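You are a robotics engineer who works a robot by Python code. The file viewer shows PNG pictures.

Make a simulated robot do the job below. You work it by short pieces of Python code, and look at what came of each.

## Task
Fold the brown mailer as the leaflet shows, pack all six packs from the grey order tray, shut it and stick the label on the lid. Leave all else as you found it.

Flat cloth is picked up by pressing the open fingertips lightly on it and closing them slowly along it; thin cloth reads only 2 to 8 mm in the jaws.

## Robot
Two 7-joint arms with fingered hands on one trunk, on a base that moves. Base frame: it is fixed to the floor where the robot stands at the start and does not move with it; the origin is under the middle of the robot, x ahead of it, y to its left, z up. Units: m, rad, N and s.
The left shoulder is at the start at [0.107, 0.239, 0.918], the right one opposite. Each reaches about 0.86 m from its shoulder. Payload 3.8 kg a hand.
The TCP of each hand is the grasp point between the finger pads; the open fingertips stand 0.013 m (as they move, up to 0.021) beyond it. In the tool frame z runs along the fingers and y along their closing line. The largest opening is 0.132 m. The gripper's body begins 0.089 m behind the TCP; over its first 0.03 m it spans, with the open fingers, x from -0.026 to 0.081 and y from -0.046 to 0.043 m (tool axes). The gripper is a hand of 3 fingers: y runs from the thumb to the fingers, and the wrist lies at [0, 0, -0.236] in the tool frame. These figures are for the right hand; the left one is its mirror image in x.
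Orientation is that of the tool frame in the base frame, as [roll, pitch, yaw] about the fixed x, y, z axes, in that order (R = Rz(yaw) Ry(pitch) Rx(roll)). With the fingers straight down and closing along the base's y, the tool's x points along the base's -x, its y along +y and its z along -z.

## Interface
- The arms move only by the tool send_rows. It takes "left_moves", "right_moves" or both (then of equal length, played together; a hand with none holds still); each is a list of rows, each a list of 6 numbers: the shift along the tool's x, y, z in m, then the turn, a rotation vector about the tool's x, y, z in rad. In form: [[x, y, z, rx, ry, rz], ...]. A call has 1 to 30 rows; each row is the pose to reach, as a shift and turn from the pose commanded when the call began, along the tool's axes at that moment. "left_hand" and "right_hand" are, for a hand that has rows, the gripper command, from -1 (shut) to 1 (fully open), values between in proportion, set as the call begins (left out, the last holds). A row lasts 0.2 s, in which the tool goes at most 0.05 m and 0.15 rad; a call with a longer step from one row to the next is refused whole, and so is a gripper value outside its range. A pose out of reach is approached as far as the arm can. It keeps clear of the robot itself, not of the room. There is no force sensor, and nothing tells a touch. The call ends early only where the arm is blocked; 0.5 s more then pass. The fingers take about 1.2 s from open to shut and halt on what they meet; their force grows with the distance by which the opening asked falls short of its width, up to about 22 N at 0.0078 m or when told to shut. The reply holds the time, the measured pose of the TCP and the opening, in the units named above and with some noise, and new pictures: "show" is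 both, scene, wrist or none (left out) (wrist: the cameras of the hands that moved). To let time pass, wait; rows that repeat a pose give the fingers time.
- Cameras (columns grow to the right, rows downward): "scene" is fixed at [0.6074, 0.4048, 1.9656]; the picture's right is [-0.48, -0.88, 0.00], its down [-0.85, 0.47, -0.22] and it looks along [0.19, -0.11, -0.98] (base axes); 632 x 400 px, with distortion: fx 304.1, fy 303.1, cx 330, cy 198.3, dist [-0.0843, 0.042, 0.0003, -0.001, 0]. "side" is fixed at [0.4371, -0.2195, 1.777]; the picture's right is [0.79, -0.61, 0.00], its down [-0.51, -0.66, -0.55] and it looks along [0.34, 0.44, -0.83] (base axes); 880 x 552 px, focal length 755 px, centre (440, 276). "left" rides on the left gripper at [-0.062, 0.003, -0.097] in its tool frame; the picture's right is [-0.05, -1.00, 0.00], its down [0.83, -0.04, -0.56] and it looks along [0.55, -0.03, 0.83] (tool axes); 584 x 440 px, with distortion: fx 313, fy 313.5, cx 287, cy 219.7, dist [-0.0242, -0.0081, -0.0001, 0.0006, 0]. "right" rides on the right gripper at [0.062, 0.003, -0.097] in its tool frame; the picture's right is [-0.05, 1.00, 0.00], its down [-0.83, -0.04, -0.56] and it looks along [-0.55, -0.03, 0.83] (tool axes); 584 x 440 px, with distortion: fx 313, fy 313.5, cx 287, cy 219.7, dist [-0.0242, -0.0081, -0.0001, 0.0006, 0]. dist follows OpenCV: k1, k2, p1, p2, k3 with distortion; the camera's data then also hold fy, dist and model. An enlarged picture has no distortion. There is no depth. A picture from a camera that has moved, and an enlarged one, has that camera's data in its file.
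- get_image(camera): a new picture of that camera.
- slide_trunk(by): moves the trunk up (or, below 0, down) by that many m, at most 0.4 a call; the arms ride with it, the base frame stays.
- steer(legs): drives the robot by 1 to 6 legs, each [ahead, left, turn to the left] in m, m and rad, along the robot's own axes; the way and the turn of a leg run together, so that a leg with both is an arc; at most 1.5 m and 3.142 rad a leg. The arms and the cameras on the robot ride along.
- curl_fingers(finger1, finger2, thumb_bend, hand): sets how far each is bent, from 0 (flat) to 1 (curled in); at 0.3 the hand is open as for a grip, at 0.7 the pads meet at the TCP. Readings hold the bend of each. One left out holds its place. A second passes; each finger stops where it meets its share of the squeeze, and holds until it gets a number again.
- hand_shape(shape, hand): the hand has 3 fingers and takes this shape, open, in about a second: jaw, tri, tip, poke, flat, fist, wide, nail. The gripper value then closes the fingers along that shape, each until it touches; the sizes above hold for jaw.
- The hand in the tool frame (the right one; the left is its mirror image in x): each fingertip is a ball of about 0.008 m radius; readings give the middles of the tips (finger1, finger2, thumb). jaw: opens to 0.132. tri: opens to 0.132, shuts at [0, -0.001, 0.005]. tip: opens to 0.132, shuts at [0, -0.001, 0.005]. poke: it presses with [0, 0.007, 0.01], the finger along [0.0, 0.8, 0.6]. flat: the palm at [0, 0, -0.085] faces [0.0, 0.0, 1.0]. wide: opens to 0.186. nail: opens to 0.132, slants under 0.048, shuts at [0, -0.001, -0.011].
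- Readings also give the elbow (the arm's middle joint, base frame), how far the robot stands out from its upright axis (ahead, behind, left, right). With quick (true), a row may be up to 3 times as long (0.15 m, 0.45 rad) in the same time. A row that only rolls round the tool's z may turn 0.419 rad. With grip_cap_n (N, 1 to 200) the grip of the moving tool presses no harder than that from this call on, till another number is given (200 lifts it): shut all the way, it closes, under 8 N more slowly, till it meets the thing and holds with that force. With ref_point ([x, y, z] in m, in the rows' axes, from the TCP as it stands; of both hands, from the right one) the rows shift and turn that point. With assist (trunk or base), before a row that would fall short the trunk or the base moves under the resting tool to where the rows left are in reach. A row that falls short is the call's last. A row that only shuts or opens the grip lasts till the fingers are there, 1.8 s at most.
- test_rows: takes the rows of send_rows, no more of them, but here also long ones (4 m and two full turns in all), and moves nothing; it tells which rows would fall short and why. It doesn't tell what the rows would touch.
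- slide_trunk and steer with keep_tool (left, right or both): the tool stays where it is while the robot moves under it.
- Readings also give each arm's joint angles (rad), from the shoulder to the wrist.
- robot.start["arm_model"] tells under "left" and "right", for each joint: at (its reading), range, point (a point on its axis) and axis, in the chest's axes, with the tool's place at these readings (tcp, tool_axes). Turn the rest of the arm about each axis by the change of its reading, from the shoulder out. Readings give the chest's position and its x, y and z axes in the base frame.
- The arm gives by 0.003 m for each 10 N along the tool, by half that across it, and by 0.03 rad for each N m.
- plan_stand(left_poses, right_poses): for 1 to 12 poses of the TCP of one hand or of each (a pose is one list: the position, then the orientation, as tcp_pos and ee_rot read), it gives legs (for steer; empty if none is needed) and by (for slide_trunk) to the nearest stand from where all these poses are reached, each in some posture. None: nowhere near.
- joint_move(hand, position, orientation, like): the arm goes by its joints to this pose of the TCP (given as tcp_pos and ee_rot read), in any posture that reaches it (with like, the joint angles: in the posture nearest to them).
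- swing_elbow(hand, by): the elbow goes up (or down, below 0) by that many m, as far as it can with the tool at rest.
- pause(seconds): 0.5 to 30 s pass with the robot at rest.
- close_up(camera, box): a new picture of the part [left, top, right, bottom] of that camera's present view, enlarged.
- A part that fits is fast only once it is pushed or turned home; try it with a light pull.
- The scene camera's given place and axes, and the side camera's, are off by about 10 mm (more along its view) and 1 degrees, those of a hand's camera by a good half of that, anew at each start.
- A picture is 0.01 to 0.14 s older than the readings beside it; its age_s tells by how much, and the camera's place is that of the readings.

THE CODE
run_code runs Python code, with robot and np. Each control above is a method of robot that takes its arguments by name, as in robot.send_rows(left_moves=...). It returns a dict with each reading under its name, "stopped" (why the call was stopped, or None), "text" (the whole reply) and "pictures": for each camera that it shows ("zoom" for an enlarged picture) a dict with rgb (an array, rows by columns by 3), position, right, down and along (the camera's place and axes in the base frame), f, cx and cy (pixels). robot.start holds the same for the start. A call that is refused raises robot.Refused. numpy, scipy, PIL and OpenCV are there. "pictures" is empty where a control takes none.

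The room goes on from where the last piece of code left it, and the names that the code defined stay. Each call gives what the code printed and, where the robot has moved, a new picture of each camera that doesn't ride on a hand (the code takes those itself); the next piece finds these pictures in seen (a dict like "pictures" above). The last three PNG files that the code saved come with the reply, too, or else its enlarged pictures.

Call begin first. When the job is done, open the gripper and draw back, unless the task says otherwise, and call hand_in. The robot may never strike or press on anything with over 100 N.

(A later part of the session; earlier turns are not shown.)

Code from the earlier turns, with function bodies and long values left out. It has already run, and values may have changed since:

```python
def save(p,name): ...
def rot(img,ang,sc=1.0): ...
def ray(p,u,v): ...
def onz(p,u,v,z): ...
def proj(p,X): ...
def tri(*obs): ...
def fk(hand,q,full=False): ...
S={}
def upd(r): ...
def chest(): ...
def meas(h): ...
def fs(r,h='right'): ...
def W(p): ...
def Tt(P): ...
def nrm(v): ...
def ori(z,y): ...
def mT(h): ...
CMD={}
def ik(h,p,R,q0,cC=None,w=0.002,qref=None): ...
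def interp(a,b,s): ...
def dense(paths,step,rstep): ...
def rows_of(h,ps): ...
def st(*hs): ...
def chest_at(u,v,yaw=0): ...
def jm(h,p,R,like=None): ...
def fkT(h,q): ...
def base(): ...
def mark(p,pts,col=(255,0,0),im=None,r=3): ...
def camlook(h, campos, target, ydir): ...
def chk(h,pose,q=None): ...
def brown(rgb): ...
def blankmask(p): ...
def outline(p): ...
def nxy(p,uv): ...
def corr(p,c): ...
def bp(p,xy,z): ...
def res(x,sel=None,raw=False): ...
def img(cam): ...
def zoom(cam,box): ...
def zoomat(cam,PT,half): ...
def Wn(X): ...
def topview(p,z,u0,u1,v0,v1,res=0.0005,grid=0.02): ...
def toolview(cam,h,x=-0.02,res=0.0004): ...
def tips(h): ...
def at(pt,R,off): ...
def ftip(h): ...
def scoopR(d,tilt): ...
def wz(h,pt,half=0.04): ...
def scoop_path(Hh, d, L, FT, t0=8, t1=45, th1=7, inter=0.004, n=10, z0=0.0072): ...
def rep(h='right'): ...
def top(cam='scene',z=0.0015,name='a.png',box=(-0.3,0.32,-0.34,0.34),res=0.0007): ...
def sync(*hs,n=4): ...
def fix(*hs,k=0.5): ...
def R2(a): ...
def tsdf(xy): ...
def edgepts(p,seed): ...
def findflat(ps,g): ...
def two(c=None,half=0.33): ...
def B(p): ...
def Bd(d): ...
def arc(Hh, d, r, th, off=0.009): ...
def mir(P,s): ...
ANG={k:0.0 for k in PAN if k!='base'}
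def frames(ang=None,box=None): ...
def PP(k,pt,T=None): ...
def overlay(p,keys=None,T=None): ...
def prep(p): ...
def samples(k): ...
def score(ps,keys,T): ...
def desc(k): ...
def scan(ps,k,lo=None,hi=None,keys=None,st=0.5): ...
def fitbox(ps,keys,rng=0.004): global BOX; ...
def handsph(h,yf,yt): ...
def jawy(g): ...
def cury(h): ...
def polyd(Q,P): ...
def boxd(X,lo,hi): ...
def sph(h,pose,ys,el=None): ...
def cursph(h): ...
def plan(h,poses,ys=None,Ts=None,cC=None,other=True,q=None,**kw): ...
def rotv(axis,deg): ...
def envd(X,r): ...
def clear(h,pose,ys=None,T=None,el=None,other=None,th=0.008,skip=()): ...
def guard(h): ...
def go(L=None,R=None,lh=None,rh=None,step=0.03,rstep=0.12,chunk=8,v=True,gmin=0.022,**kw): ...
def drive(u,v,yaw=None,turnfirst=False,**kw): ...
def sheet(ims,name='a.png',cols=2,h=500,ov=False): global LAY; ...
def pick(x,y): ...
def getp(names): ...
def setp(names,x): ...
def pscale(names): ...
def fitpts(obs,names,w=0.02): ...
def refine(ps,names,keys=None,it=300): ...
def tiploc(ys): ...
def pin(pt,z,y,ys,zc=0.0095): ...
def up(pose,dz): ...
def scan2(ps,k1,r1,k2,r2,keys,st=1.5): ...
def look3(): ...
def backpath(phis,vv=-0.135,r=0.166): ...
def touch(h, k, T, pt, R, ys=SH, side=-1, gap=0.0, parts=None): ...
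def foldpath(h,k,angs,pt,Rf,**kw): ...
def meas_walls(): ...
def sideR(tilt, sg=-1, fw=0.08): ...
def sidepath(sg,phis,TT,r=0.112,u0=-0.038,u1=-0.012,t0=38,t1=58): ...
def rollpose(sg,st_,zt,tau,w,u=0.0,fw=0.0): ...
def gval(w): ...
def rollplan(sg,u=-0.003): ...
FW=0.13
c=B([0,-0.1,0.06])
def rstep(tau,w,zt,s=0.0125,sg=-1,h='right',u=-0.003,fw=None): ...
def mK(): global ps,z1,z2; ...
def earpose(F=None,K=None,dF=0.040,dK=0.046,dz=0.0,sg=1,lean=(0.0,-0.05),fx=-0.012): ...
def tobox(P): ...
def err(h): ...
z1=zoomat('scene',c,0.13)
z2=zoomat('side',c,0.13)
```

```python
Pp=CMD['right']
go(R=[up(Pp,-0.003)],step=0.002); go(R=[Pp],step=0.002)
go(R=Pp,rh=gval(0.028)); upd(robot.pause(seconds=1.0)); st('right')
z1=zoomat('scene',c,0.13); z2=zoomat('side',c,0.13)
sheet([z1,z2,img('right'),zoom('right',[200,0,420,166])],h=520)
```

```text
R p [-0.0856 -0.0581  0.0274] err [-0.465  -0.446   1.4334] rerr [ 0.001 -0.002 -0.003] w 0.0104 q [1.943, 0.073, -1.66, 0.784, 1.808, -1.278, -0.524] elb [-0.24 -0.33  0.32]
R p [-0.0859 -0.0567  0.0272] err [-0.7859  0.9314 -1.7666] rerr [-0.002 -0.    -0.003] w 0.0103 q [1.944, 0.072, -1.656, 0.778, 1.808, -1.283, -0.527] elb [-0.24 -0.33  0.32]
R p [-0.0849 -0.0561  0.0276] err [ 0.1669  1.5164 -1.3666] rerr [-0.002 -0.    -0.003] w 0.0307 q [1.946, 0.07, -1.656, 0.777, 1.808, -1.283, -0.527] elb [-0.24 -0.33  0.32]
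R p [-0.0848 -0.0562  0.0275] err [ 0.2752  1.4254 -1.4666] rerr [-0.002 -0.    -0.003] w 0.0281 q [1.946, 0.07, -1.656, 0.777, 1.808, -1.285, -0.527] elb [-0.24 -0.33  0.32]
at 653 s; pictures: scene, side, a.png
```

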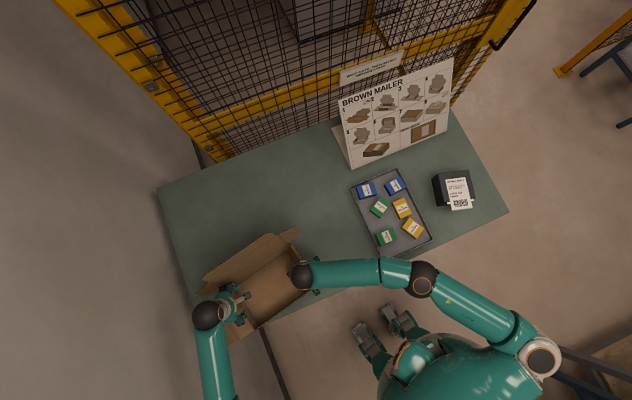

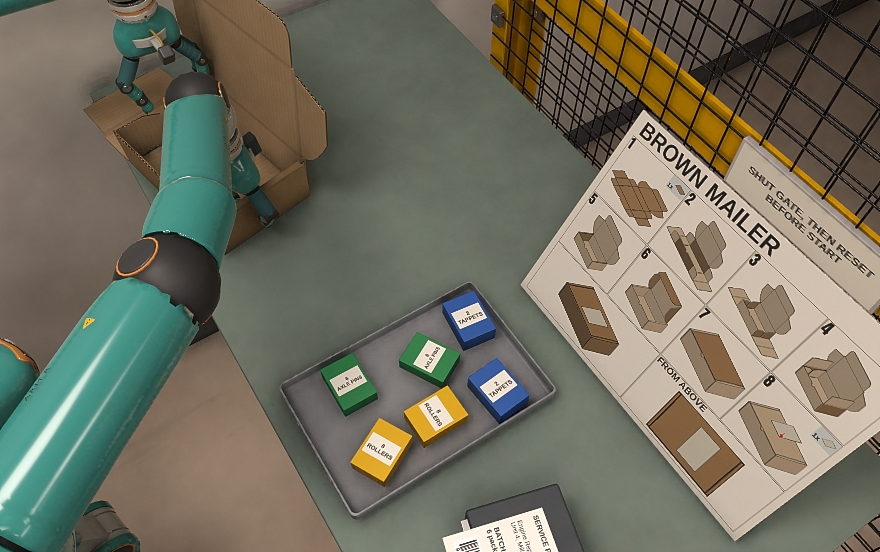

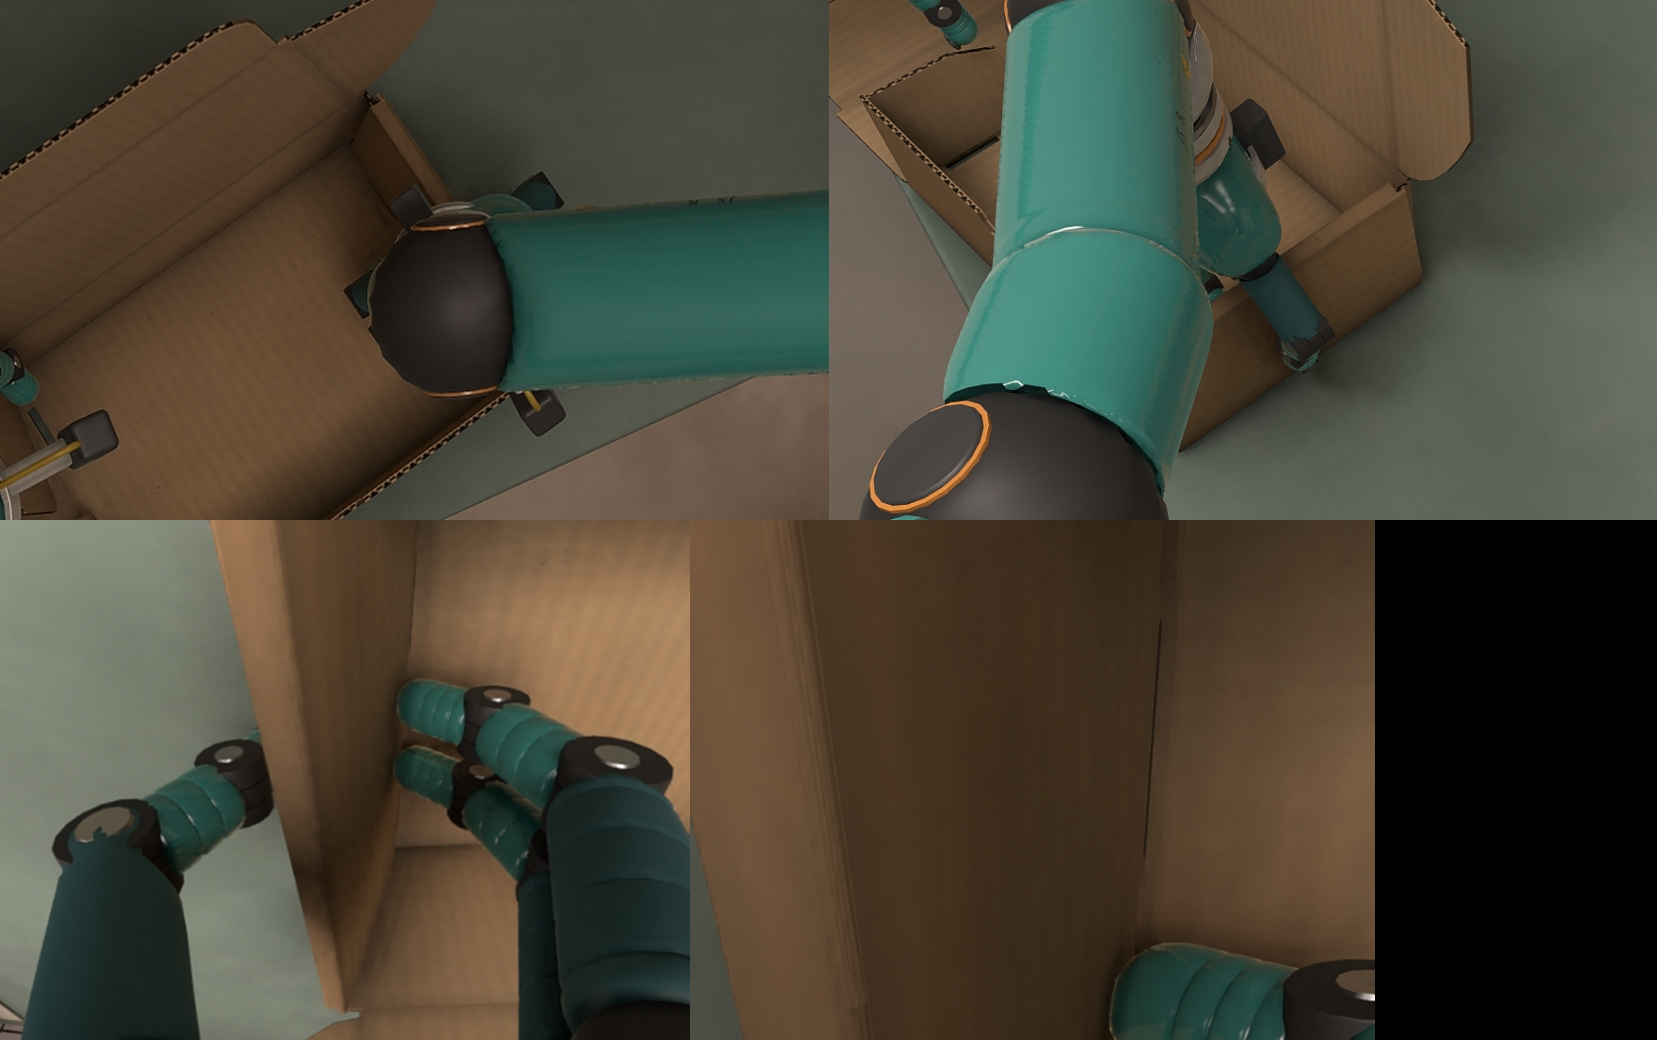

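```python
print(tobox(tips('right')), S['right_fingertips'], S['right_width'])
ANG.update(SR=84,TR=85,IR=80,F=88)
pr=img('right'); ps=two(B([0.02,0,0.08]),0.27); cb=B([0.06,-0.12,0.04]); zb=[zoomat('scene',cb,0.06),zoomat('side',cb,0.06)]
refine(ps+[z1,z2],['u','v','yaw','F','K','lid'],keys=['base','F','lid','tuck','wL','wR','SL','IL'])
scan(zb+[pr],'SR',70,96,keys=['SR'])
refine(zb+[pr],['SR','TR','IR'],keys=['SR','TR','IR'])
sheet(zb+[pr]+[z['rgb'] for z in zb],h=440,cols=3,ov=True)
```

```text
[[-0.0192 -0.093   0.0212]
 [ 0.0051 -0.0926  0.0228]
 [-0.0078 -0.1373  0.0228]] [[0.012, 0.0216, 0.0048], [-0.0123, 0.0221, 0.0063], [0.0004, -0.0226, 0.0047]] 0.0281
{'u': -0.1023, 'v': 0.056, 'yaw': 0.2013, 'F': 89.5128, 'K': 82.0408, 'lid': 2.2437} 111.8
SR 94.0 q 4.0/1.5; {'SR': 93.9245, 'TR': 86.0615, 'IR': 75.5568} 8.0
at 653 s; pictures: a.png
```

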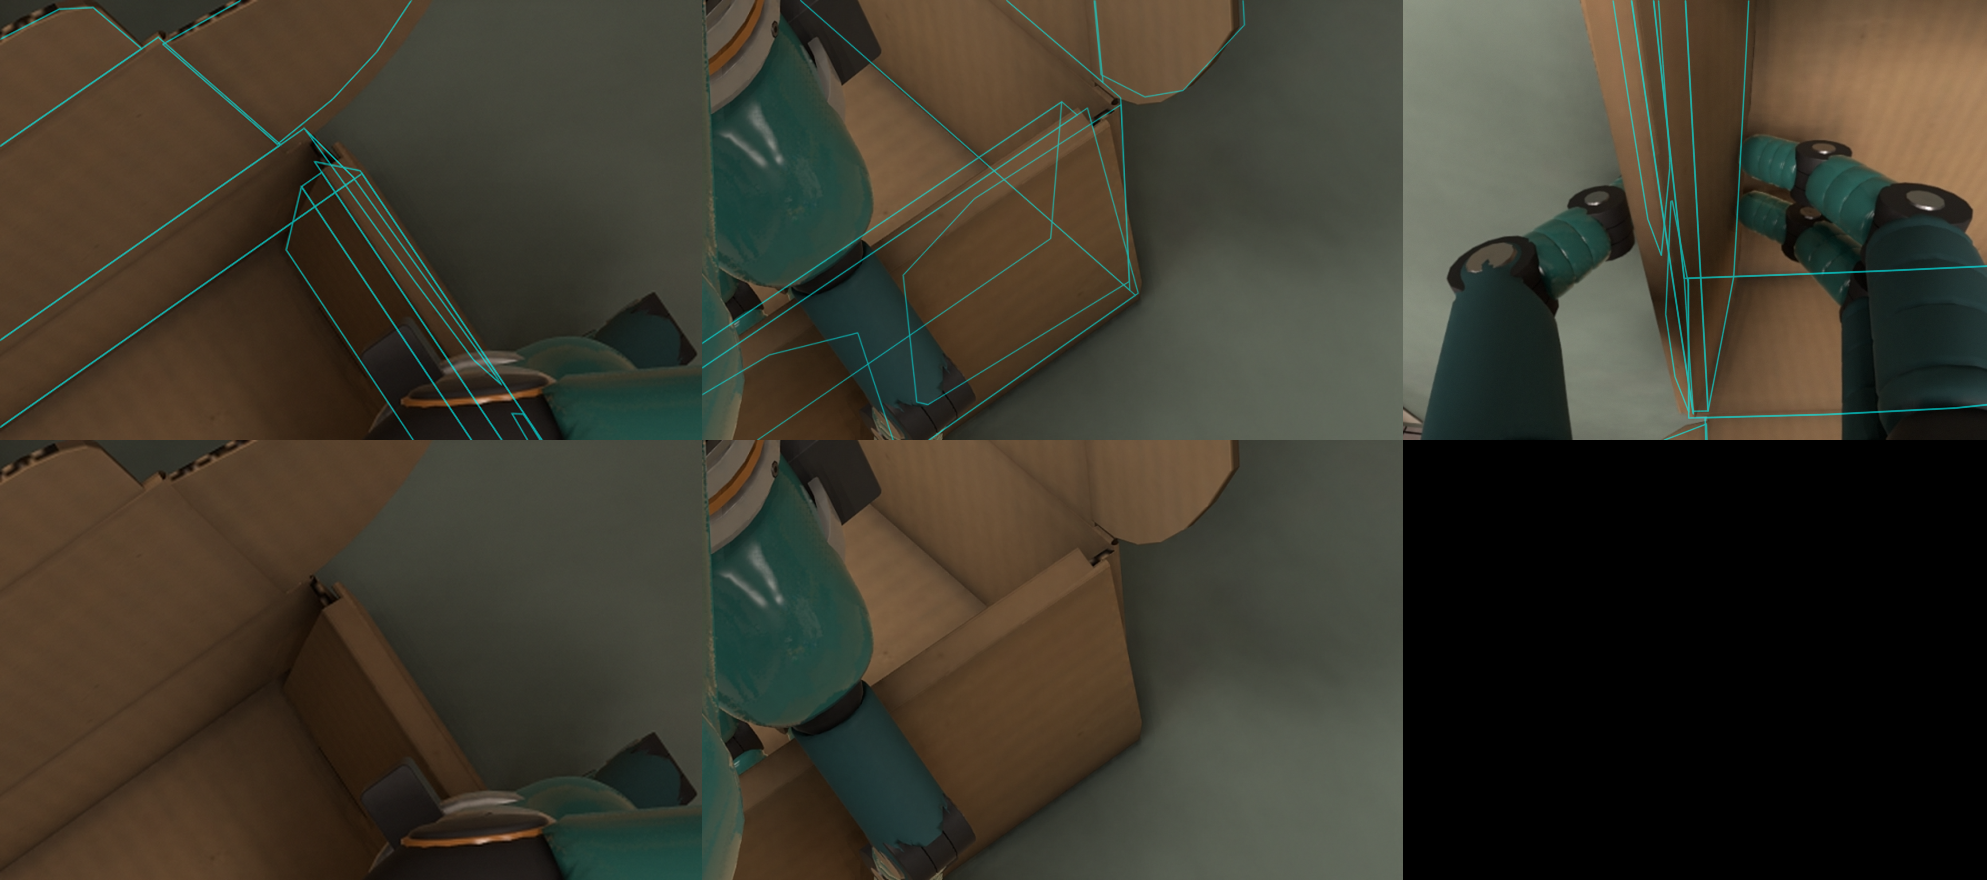

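```python
ANG.update(SR=90,TR=86,IR=77)
go(L=up(CMD['left'],0.018),step=0.004,grip_cap_n=200)
ps=two(B([0.02,0,0.08]),0.27); pl=img('left'); cl=B([0,0.12,0.05]); zl=[zoomat('side',cl,0.12),zoomat('scene',cl,0.12)]
def fitall(ps,extra=[]):
    scan(ps,'K',72,94,keys=['K','lid','tuck','wL','wR']); scan(ps,'F',74,94,keys=['F'])
    refine(ps+extra,['u','v','yaw','F','K','lid'],keys=['base','F','lid','tuck','wL','wR','SL','IL'])
fitall(ps,zl+[pl])
scan(zl+[pl],'eFL',76,108,keys=['eFL']); scan(zl+[pl],'eKL',72,100,keys=['eKL'])
sheet(zl+[pl,img('right')],h=520,ov=True)
```

```text
L p [-0.1033  0.1735  0.1012] err [ 1.6436 -0.3137 -0.4769] rerr [ 0.001 -0.002 -0.003] w 0.0662 q [1.424, 1.18, -0.974, 1.269, 1.576, -1.665, 0.255] elb [-0.41  0.22  0.3 ]
K 82.0 q 26.6/10.3; F 89.5 q 12.4/4.8; {'u': -0.1025, 'v': 0.0545, 'yaw': 0.2012, 'F': 89.6139, 'K': 83.0666, 'lid': 0.9071} 128.1
eFL 92.5 q 9.6/3.4; eKL 81.0 q 4.8/1.8;
at 655 s; pictures: scene, side, a.png
```

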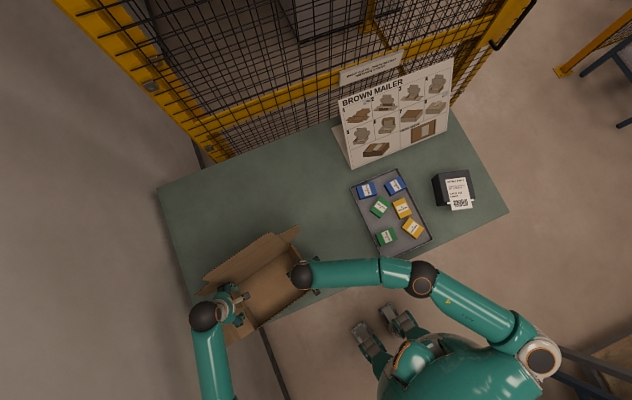

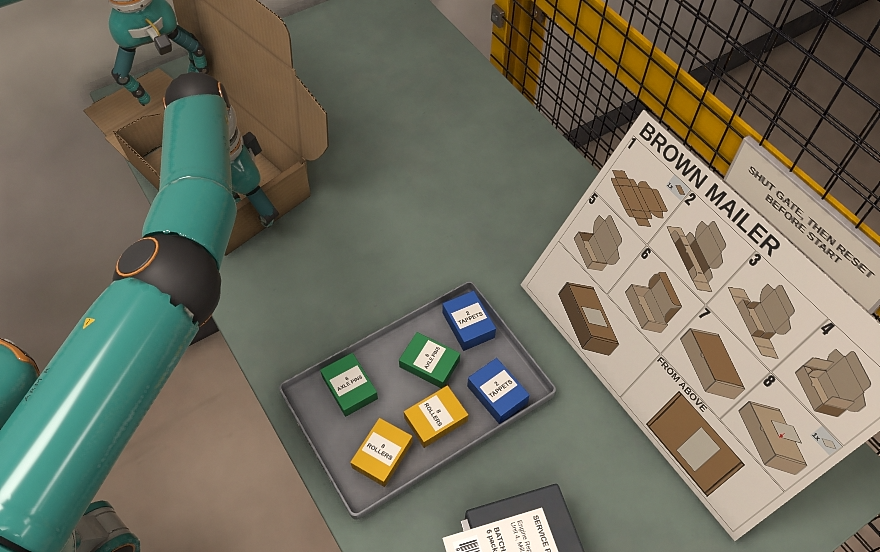

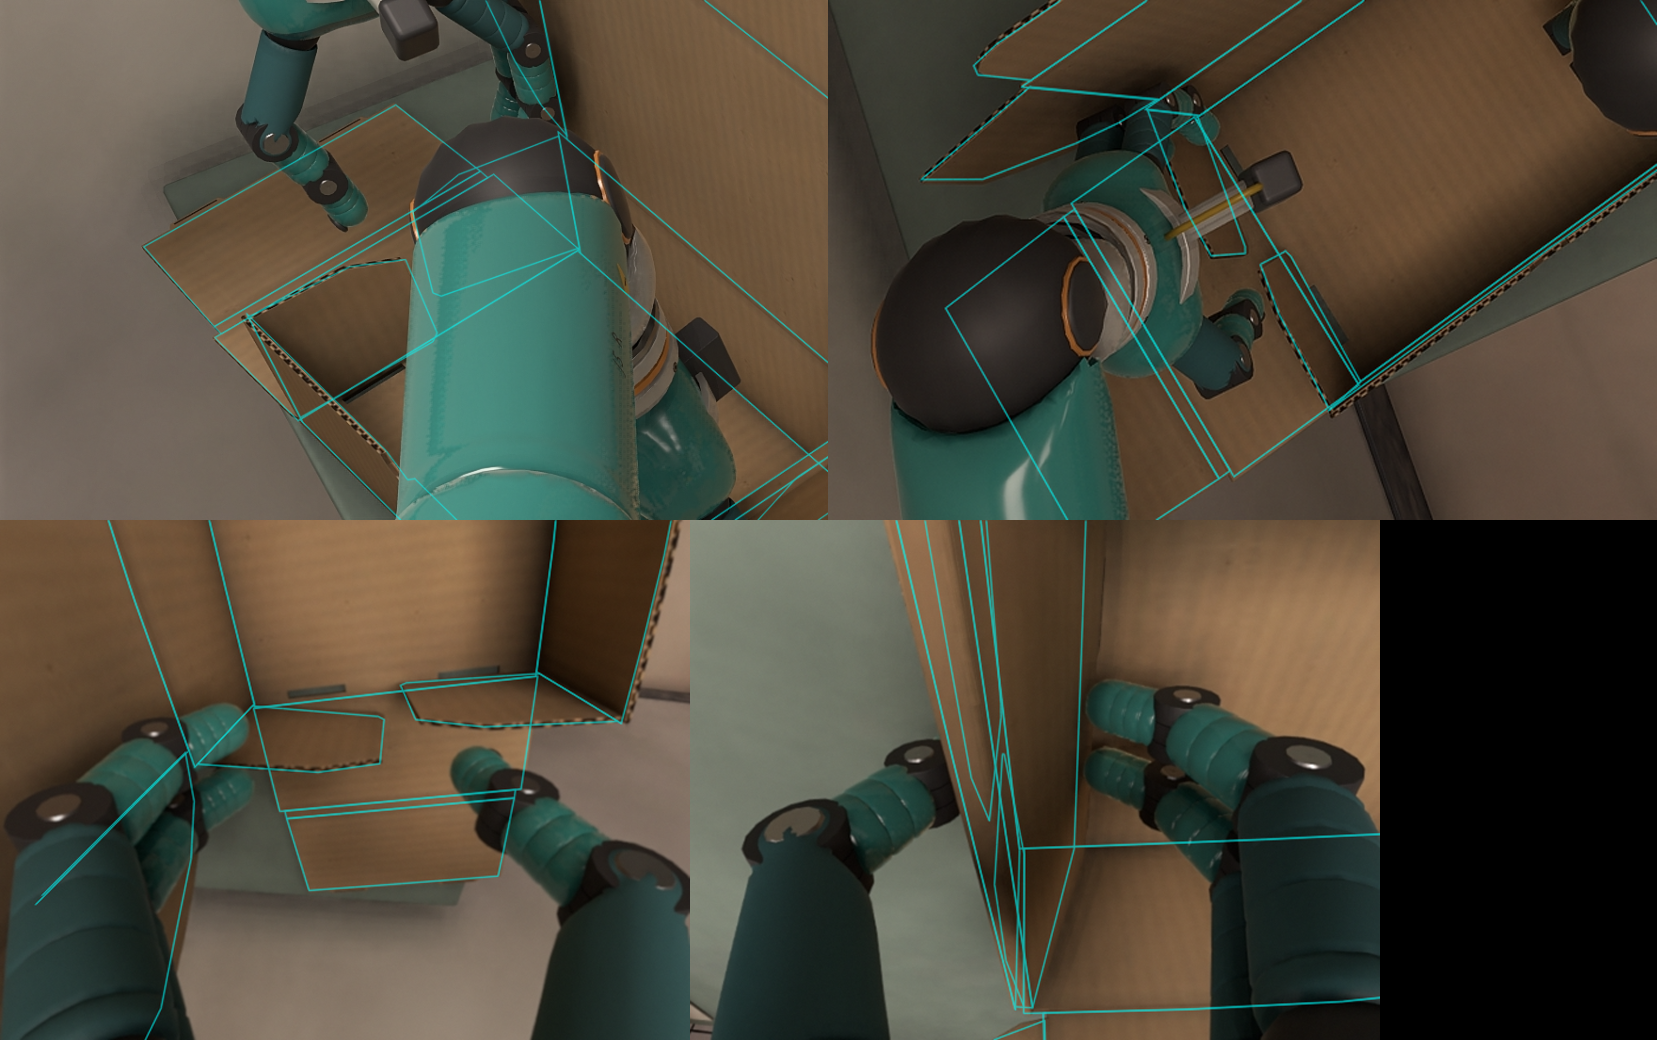

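```python
gK=gval(0.03)
def kpose(K,dK=0.044,dz=0.0,fx=0.012):
    T=frames({**ANG,'K':K}); pk=PP('eKL',[0.1465,0.122+dK,0],T)+[0,0,0.008+dz]
    return at(pk,ori(Bd([0.03,-0.04,-1]),Bd([1,0,0])),[fx,jawy(gK)[0],0.005])
K0=ANG['K']
plan('left',[kpose(K0,dz=0.016),kpose(K0)],ys=jawy(gK)); plan('left',[kpose(90)],ys=jawy(gK),Ts=[frames({**ANG,'K':90})])
go(L=kpose(K0,dz=0.018),lh=gK,step=0.004); upd(robot.pause(seconds=0.6))
go(L=kpose(K0,dz=0.004),step=0.004)
pl=img('left'); zl=[zoomat('side',cl,0.12),zoomat('scene',cl,0.12)]
print(tobox(tips('left')), tobox(PP('eKL',[0.1465,0.166,0])))
sheet(zl+[pl,pl['rgb']],h=520,ov=True)
```

```text
0 [-0.106  0.173  0.103] q [ 1.4  1.2 -1.   1.3  1.6 -1.7  0.5]  el [-0.41  0.23  0.3 ] {}
1 [-0.106  0.173  0.087] q [ 1.4  1.2 -1.   1.3  1.6 -1.6  0.5]  el [-0.41  0.23  0.29] {'ftip>eKL': -1, 'fD>eKL': 7}
0 [-0.114  0.172  0.082] q [ 1.4  1.2 -1.   1.4  1.6 -1.6  0.5]  el [-0.42  0.23  0.29] {'ttip>eFL': 6, 'ftip>eKL': -1, 'fD>eKL': 6}
L p [-0.1041  0.1739  0.1039] err [ 1.7752  0.657  -0.6336] rerr [0.001 0.001 0.001] w 0.0361 q [1.422, 1.189, -0.969, 1.292, 1.564, -1.663, 0.447] elb [-0.41  0.22  0.3 ]
L p [-0.1059  0.1752  0.0899] err [-0.04    1.904  -0.6336] rerr [ 0.004  0.002 -0.001] w 0.0287 q [1.396, 1.185, -0.969, 1.299, 1.555, -1.637, 0.445] elb [-0.41  0.23  0.3 ]
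[[ 0.044   0.1062  0.0857]
 [ 0.0439  0.1311  0.0845]
 [-0.0035  0.1186  0.0853]] [[0.0436 0.1289 0.0737]]
at 658 s; pictures: scene, side, a.png
```

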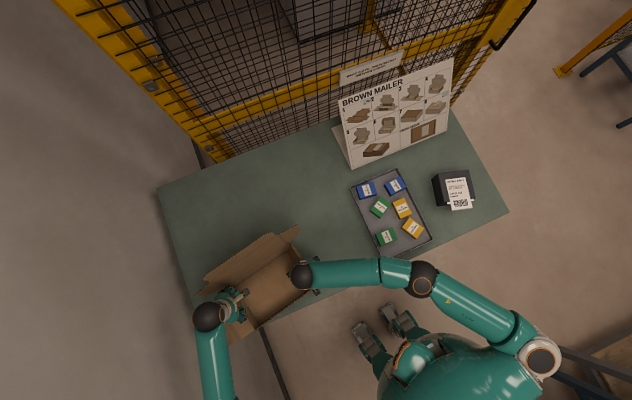

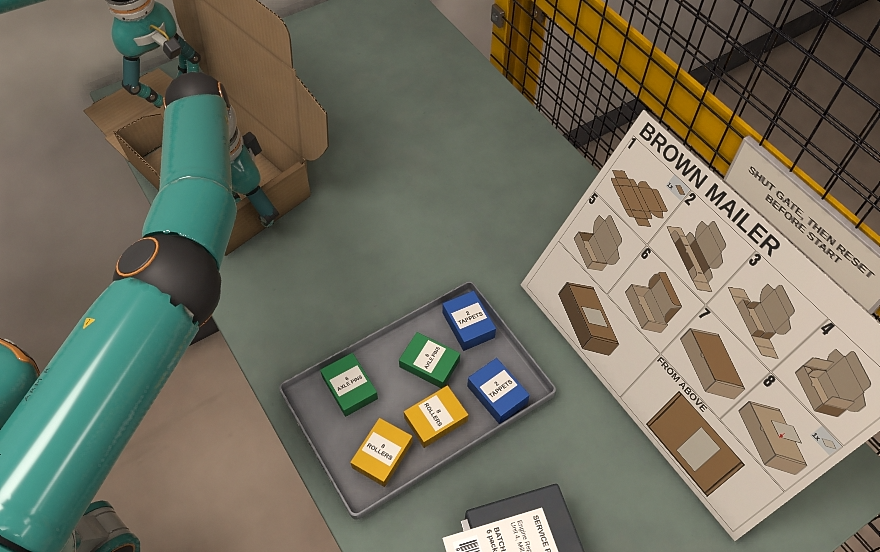

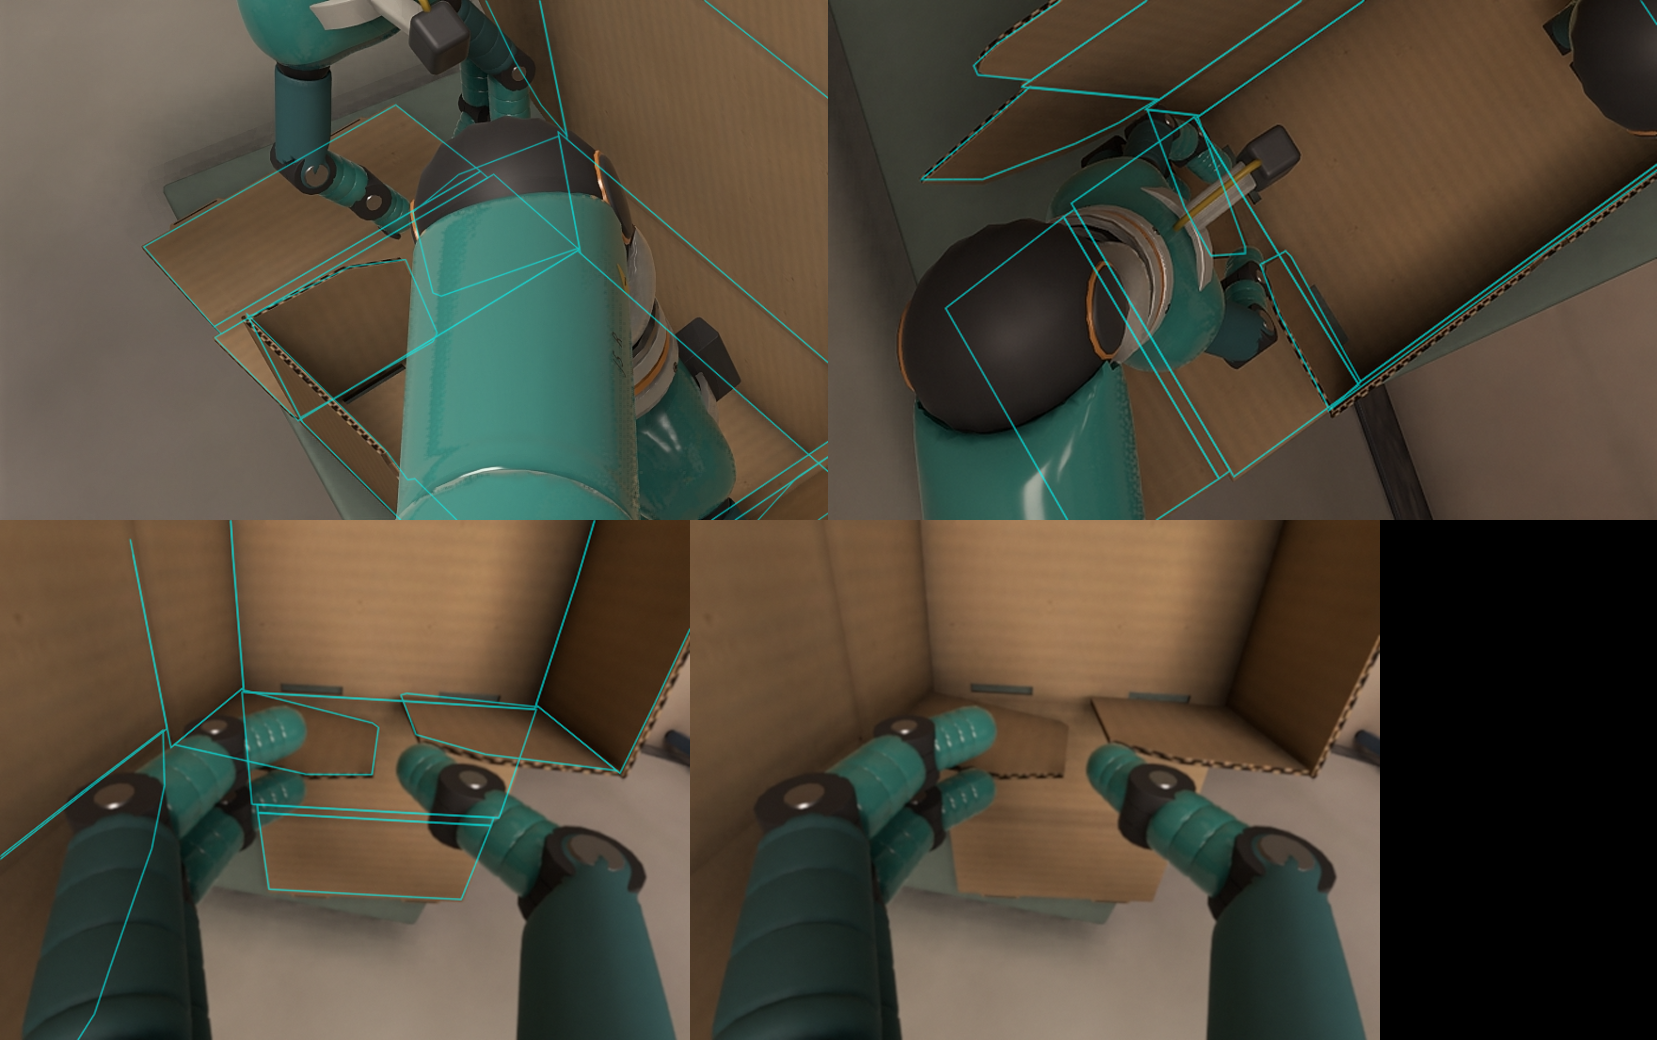

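```python
off=Bd([0,-0.002,0])
go(L=[up(kpose(K0,dz=0.002),off),up(kpose(K0,dz=0.0),off)]+[up(kpose(k,dz=-0.0005),off) for k in (85,87,89,90)],step=0.0015)
ps=two(B([0.02,0,0.08]),0.27); pl=img('left'); zl=[zoomat('side',cl,0.12),zoomat('scene',cl,0.12)]
fitall(ps,zl+[pl]); print(tobox(tips('left')),tobox(tips('right')))
sheet(zl+[pl,img('right')],h=520,ov=True)
```

```text
L p [-0.114   0.1696  0.0815] err [-0.1361  0.0473  0.2152] rerr [ 0.001 -0.    -0.002] w 0.0287 q [1.365, 1.204, -0.963, 1.358, 1.553, -1.618, 0.478] elb [-0.42  0.23  0.29]
K 89.5 q 29.3/9.9; F 90.0 q 13.2/4.9; {'u': -0.1024, 'v': 0.0551, 'yaw': 0.2031, 'F': 89.3643, 'K': 89.6776, 'lid': 0.8497} 135.5
[[ 0.035   0.1017  0.0774]
 [ 0.0346  0.1265  0.0766]
 [-0.0125  0.1143  0.0769]] [[-0.0167 -0.0912  0.0212]
 [ 0.0081 -0.0912  0.0232]
 [-0.0051 -0.1353  0.0228]]
at 661 s; pictures: scene, side, a.png
```

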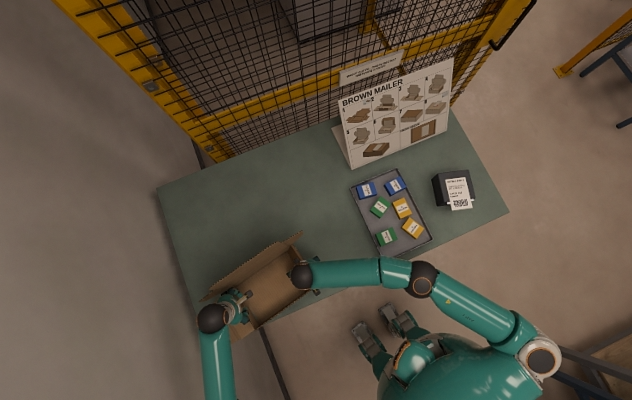

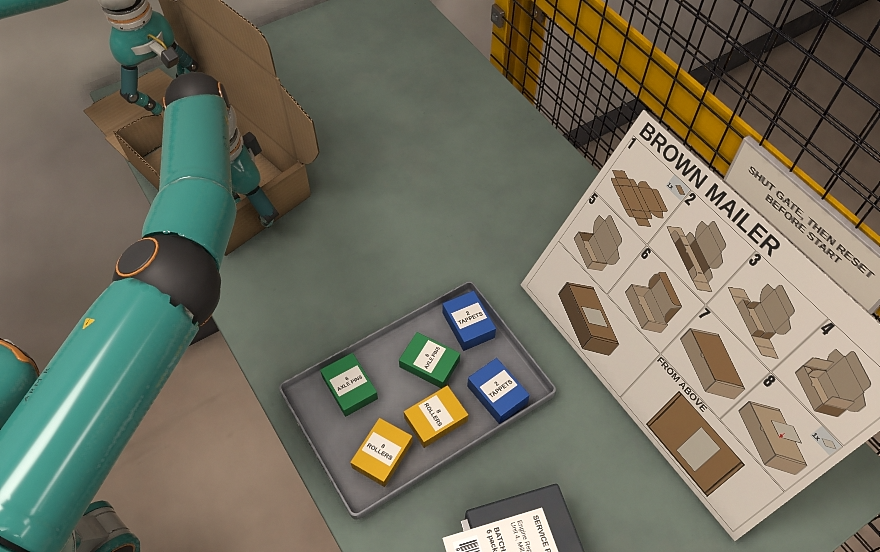

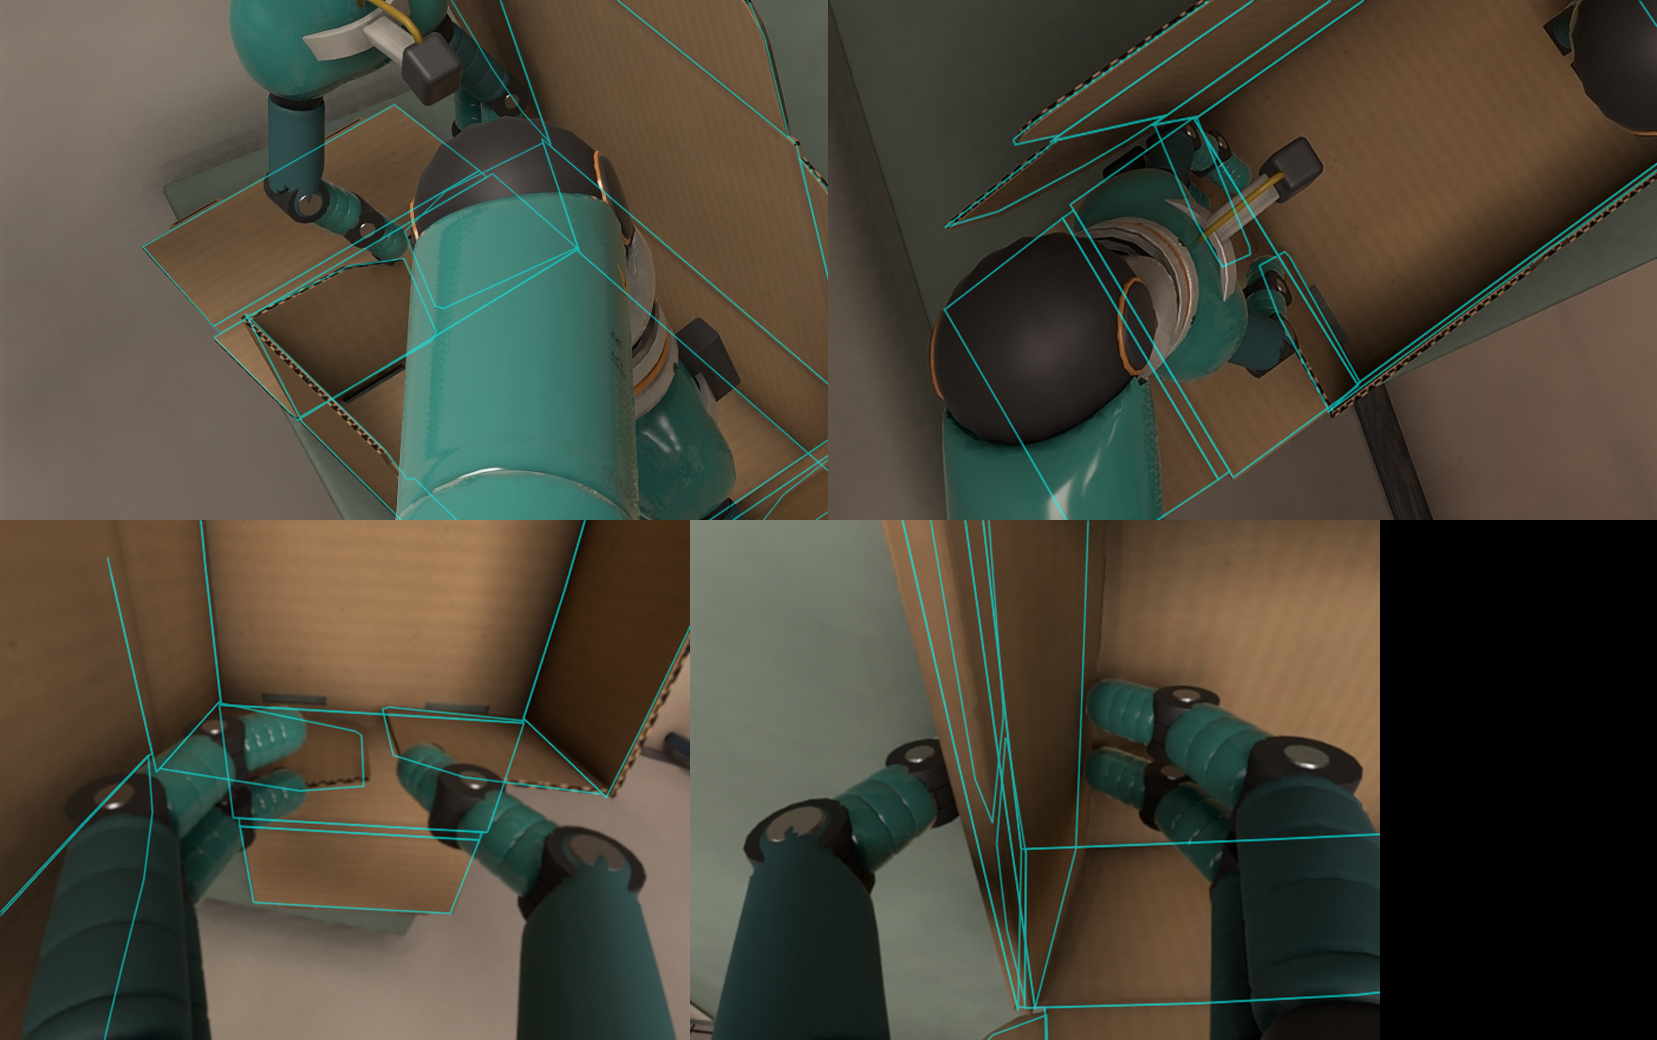

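```python
for w in (0.021,0.0145):
    rstep(0,w,0.022,s=0.0108,u=-0.005); print(tobox(tips('right')))
pr0=img('right')
Pp=rollpose(-1,0.0108,0.022,0,0.009,u=-0.005,fw=FW)
go(R=Pp,rh=-1); upd(robot.pause(seconds=0.8)); st('right'); print(tobox(tips('right')))
pr=img('right'); zb=[zoomat('scene',cb,0.06),zoomat('side',cb,0.06)]
ANG.update(SR=90,TR=90,IR=90)
sheet(zb+[pr0['rgb'],pr],h=520,ov=True)
```

```text
R p [-0.0857 -0.0581  0.0255] err [-1.2343  1.3906 -0.4666] rerr [-0.002 -0.001 -0.004] w 0.019 q [1.939, 0.073, -1.658, 0.784, 1.803, -1.278, -0.515] elb [-0.24 -0.33  0.32]
[[-0.0173 -0.1016  0.0213]
 [ 0.0054 -0.1019  0.0252]
 [-0.0058 -0.1253  0.0253]]
R p [-0.0835 -0.0621  0.0257] err [ 0.2681  0.5461 -0.2666] rerr [-0.    -0.003 -0.005] w 0.0132 q [1.939, 0.094, -1.658, 0.815, 1.798, -1.272, -0.503] elb [-0.24 -0.33  0.32]
[[-0.0159 -0.1065  0.0197]
 [ 0.007  -0.1064  0.0238]
 [-0.0057 -0.1307  0.0239]]
R p [-0.0841 -0.0658  0.0253] err [-0.8705 -0.4251 -0.6666] rerr [ 0.001  0.    -0.004] w 0.0106 q [1.937, 0.105, -1.66, 0.827, 1.796, -1.271, -0.501] elb [-0.24 -0.34  0.32]
R p [-0.084  -0.0657  0.0254] err [-0.7709 -0.4164 -0.5666] rerr [ 0.001  0.    -0.004] w 0.0097 q [1.937, 0.105, -1.658, 0.829, 1.796, -1.271, -0.501] elb [-0.24 -0.34  0.32]
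[[-0.0176 -0.1114  0.0194]
 [ 0.0063 -0.1116  0.0228]
 [-0.0059 -0.1324  0.0231]]
at 664 s; pictures: scene, side, a.png
```

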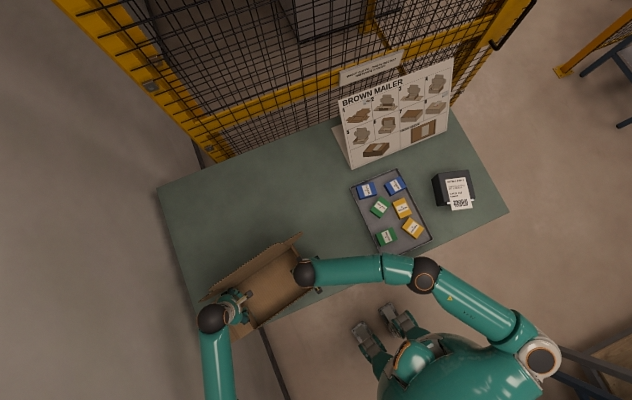

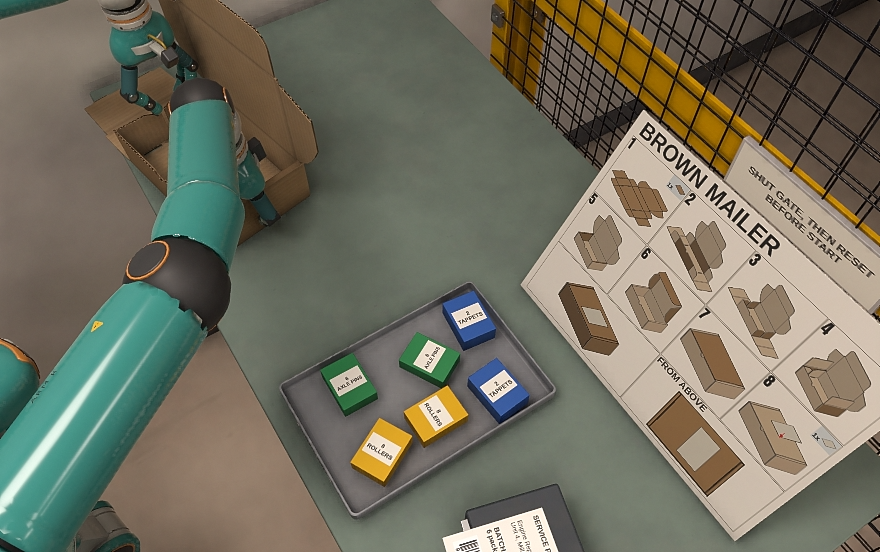

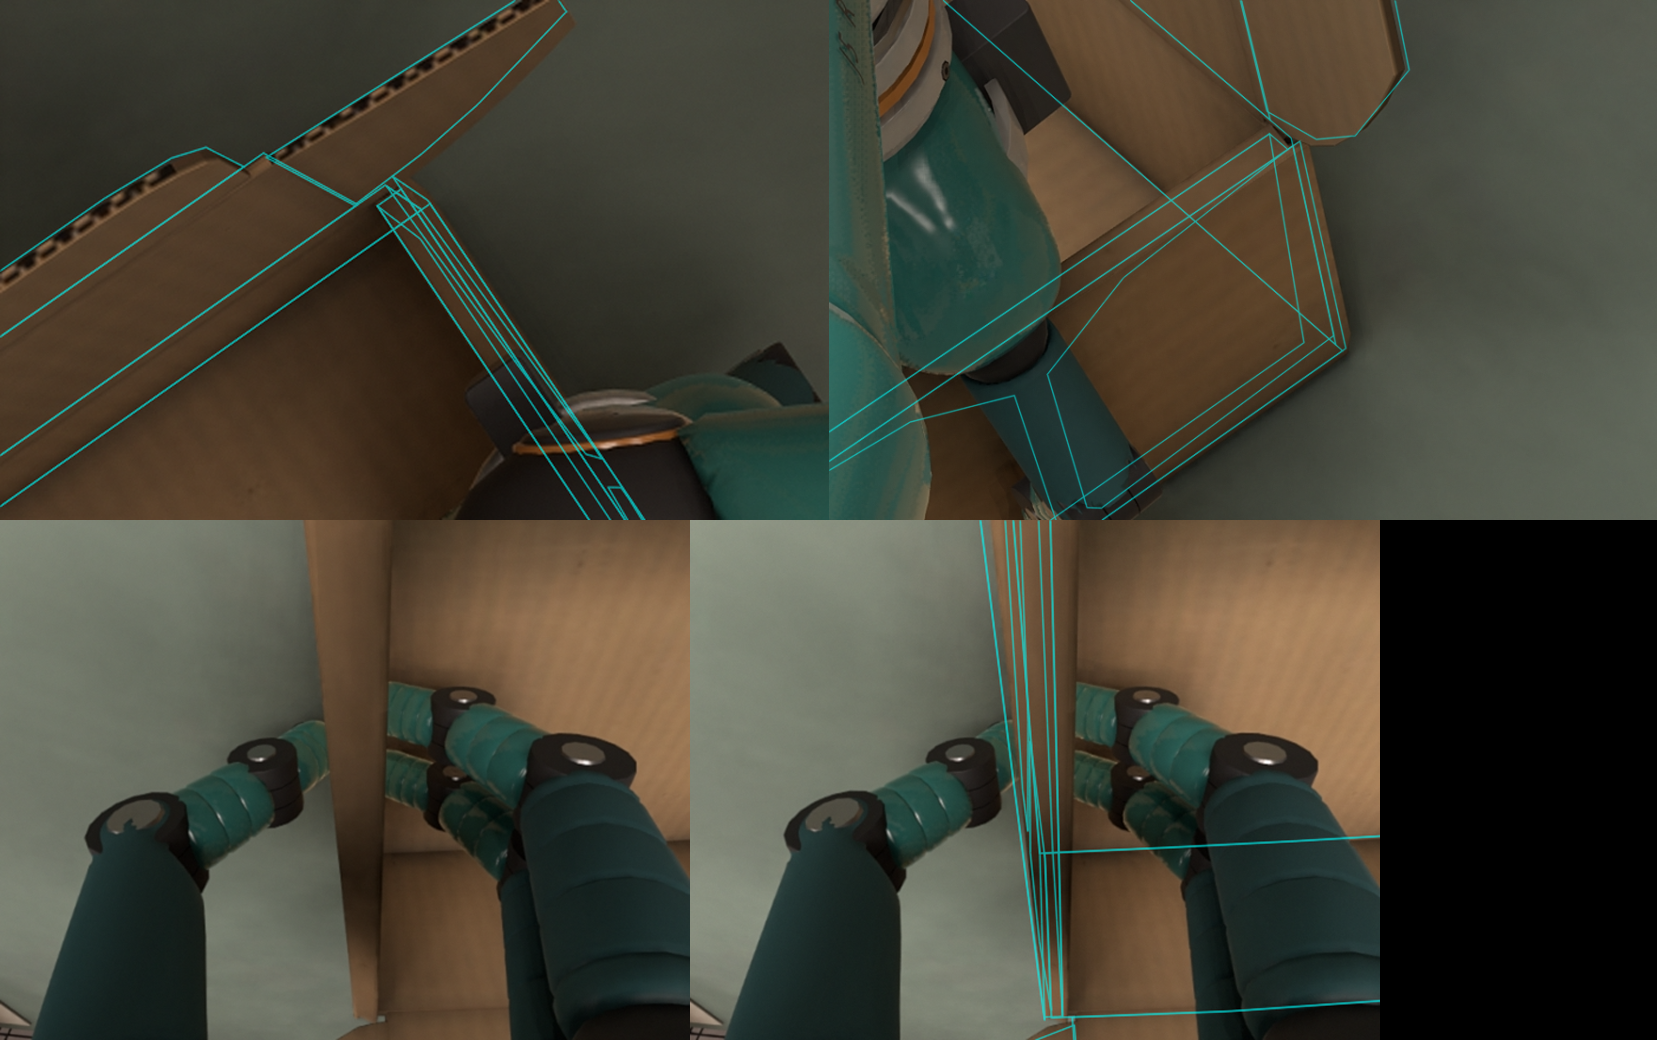

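```python
go(R=[up(Pp,-0.004)],step=0.002)
go(R=up(Pp,-0.004),rh=gval(0.010)); upd(robot.pause(seconds=0.5))
go(R=up(Pp,-0.004),rh=gval(0.026)); upd(robot.pause(seconds=1.0)); st('right'); print(tobox(tips('right')))
pr=img('right'); zb=[zoomat('scene',cb,0.06),zoomat('side',cb,0.06)]
sheet(zb+[pr,zoom('right',[200,0,420,166])],h=520)
```

```text
R p [-0.0839 -0.0657  0.0248] err [-0.6713 -0.4077  2.8334] rerr [-0.    -0.003 -0.009] w 0.0097 q [1.936, 0.103, -1.658, 0.827, 1.794, -1.269, -0.501] elb [-0.24 -0.34  0.32]
R p [-0.0837 -0.064   0.0233] err [-0.4205  1.3206  1.3334] rerr [ 0.001 -0.002 -0.004] w 0.0098 q [1.934, 0.101, -1.658, 0.824, 1.792, -1.269, -0.501] elb [-0.24 -0.34  0.32]
R p [-0.0835 -0.065   0.0221] err [-0.234   0.3331  0.1334] rerr [-0.    -0.002 -0.005] w 0.0297 q [1.932, 0.101, -1.66, 0.824, 1.792, -1.269, -0.503] elb [-0.24 -0.34  0.32]
R p [-0.0834 -0.065   0.0219] err [-0.1343  0.3418 -0.0666] rerr [-0.    -0.002 -0.005] w 0.0263 q [1.93, 0.099, -1.66, 0.822, 1.792, -1.269, -0.503] elb [-0.24 -0.34  0.32]
[[-0.0172 -0.1008  0.0156]
 [ 0.0074 -0.1001  0.0192]
 [-0.0057 -0.1432  0.0179]]
at 667 s; pictures: scene, side, a.png
```

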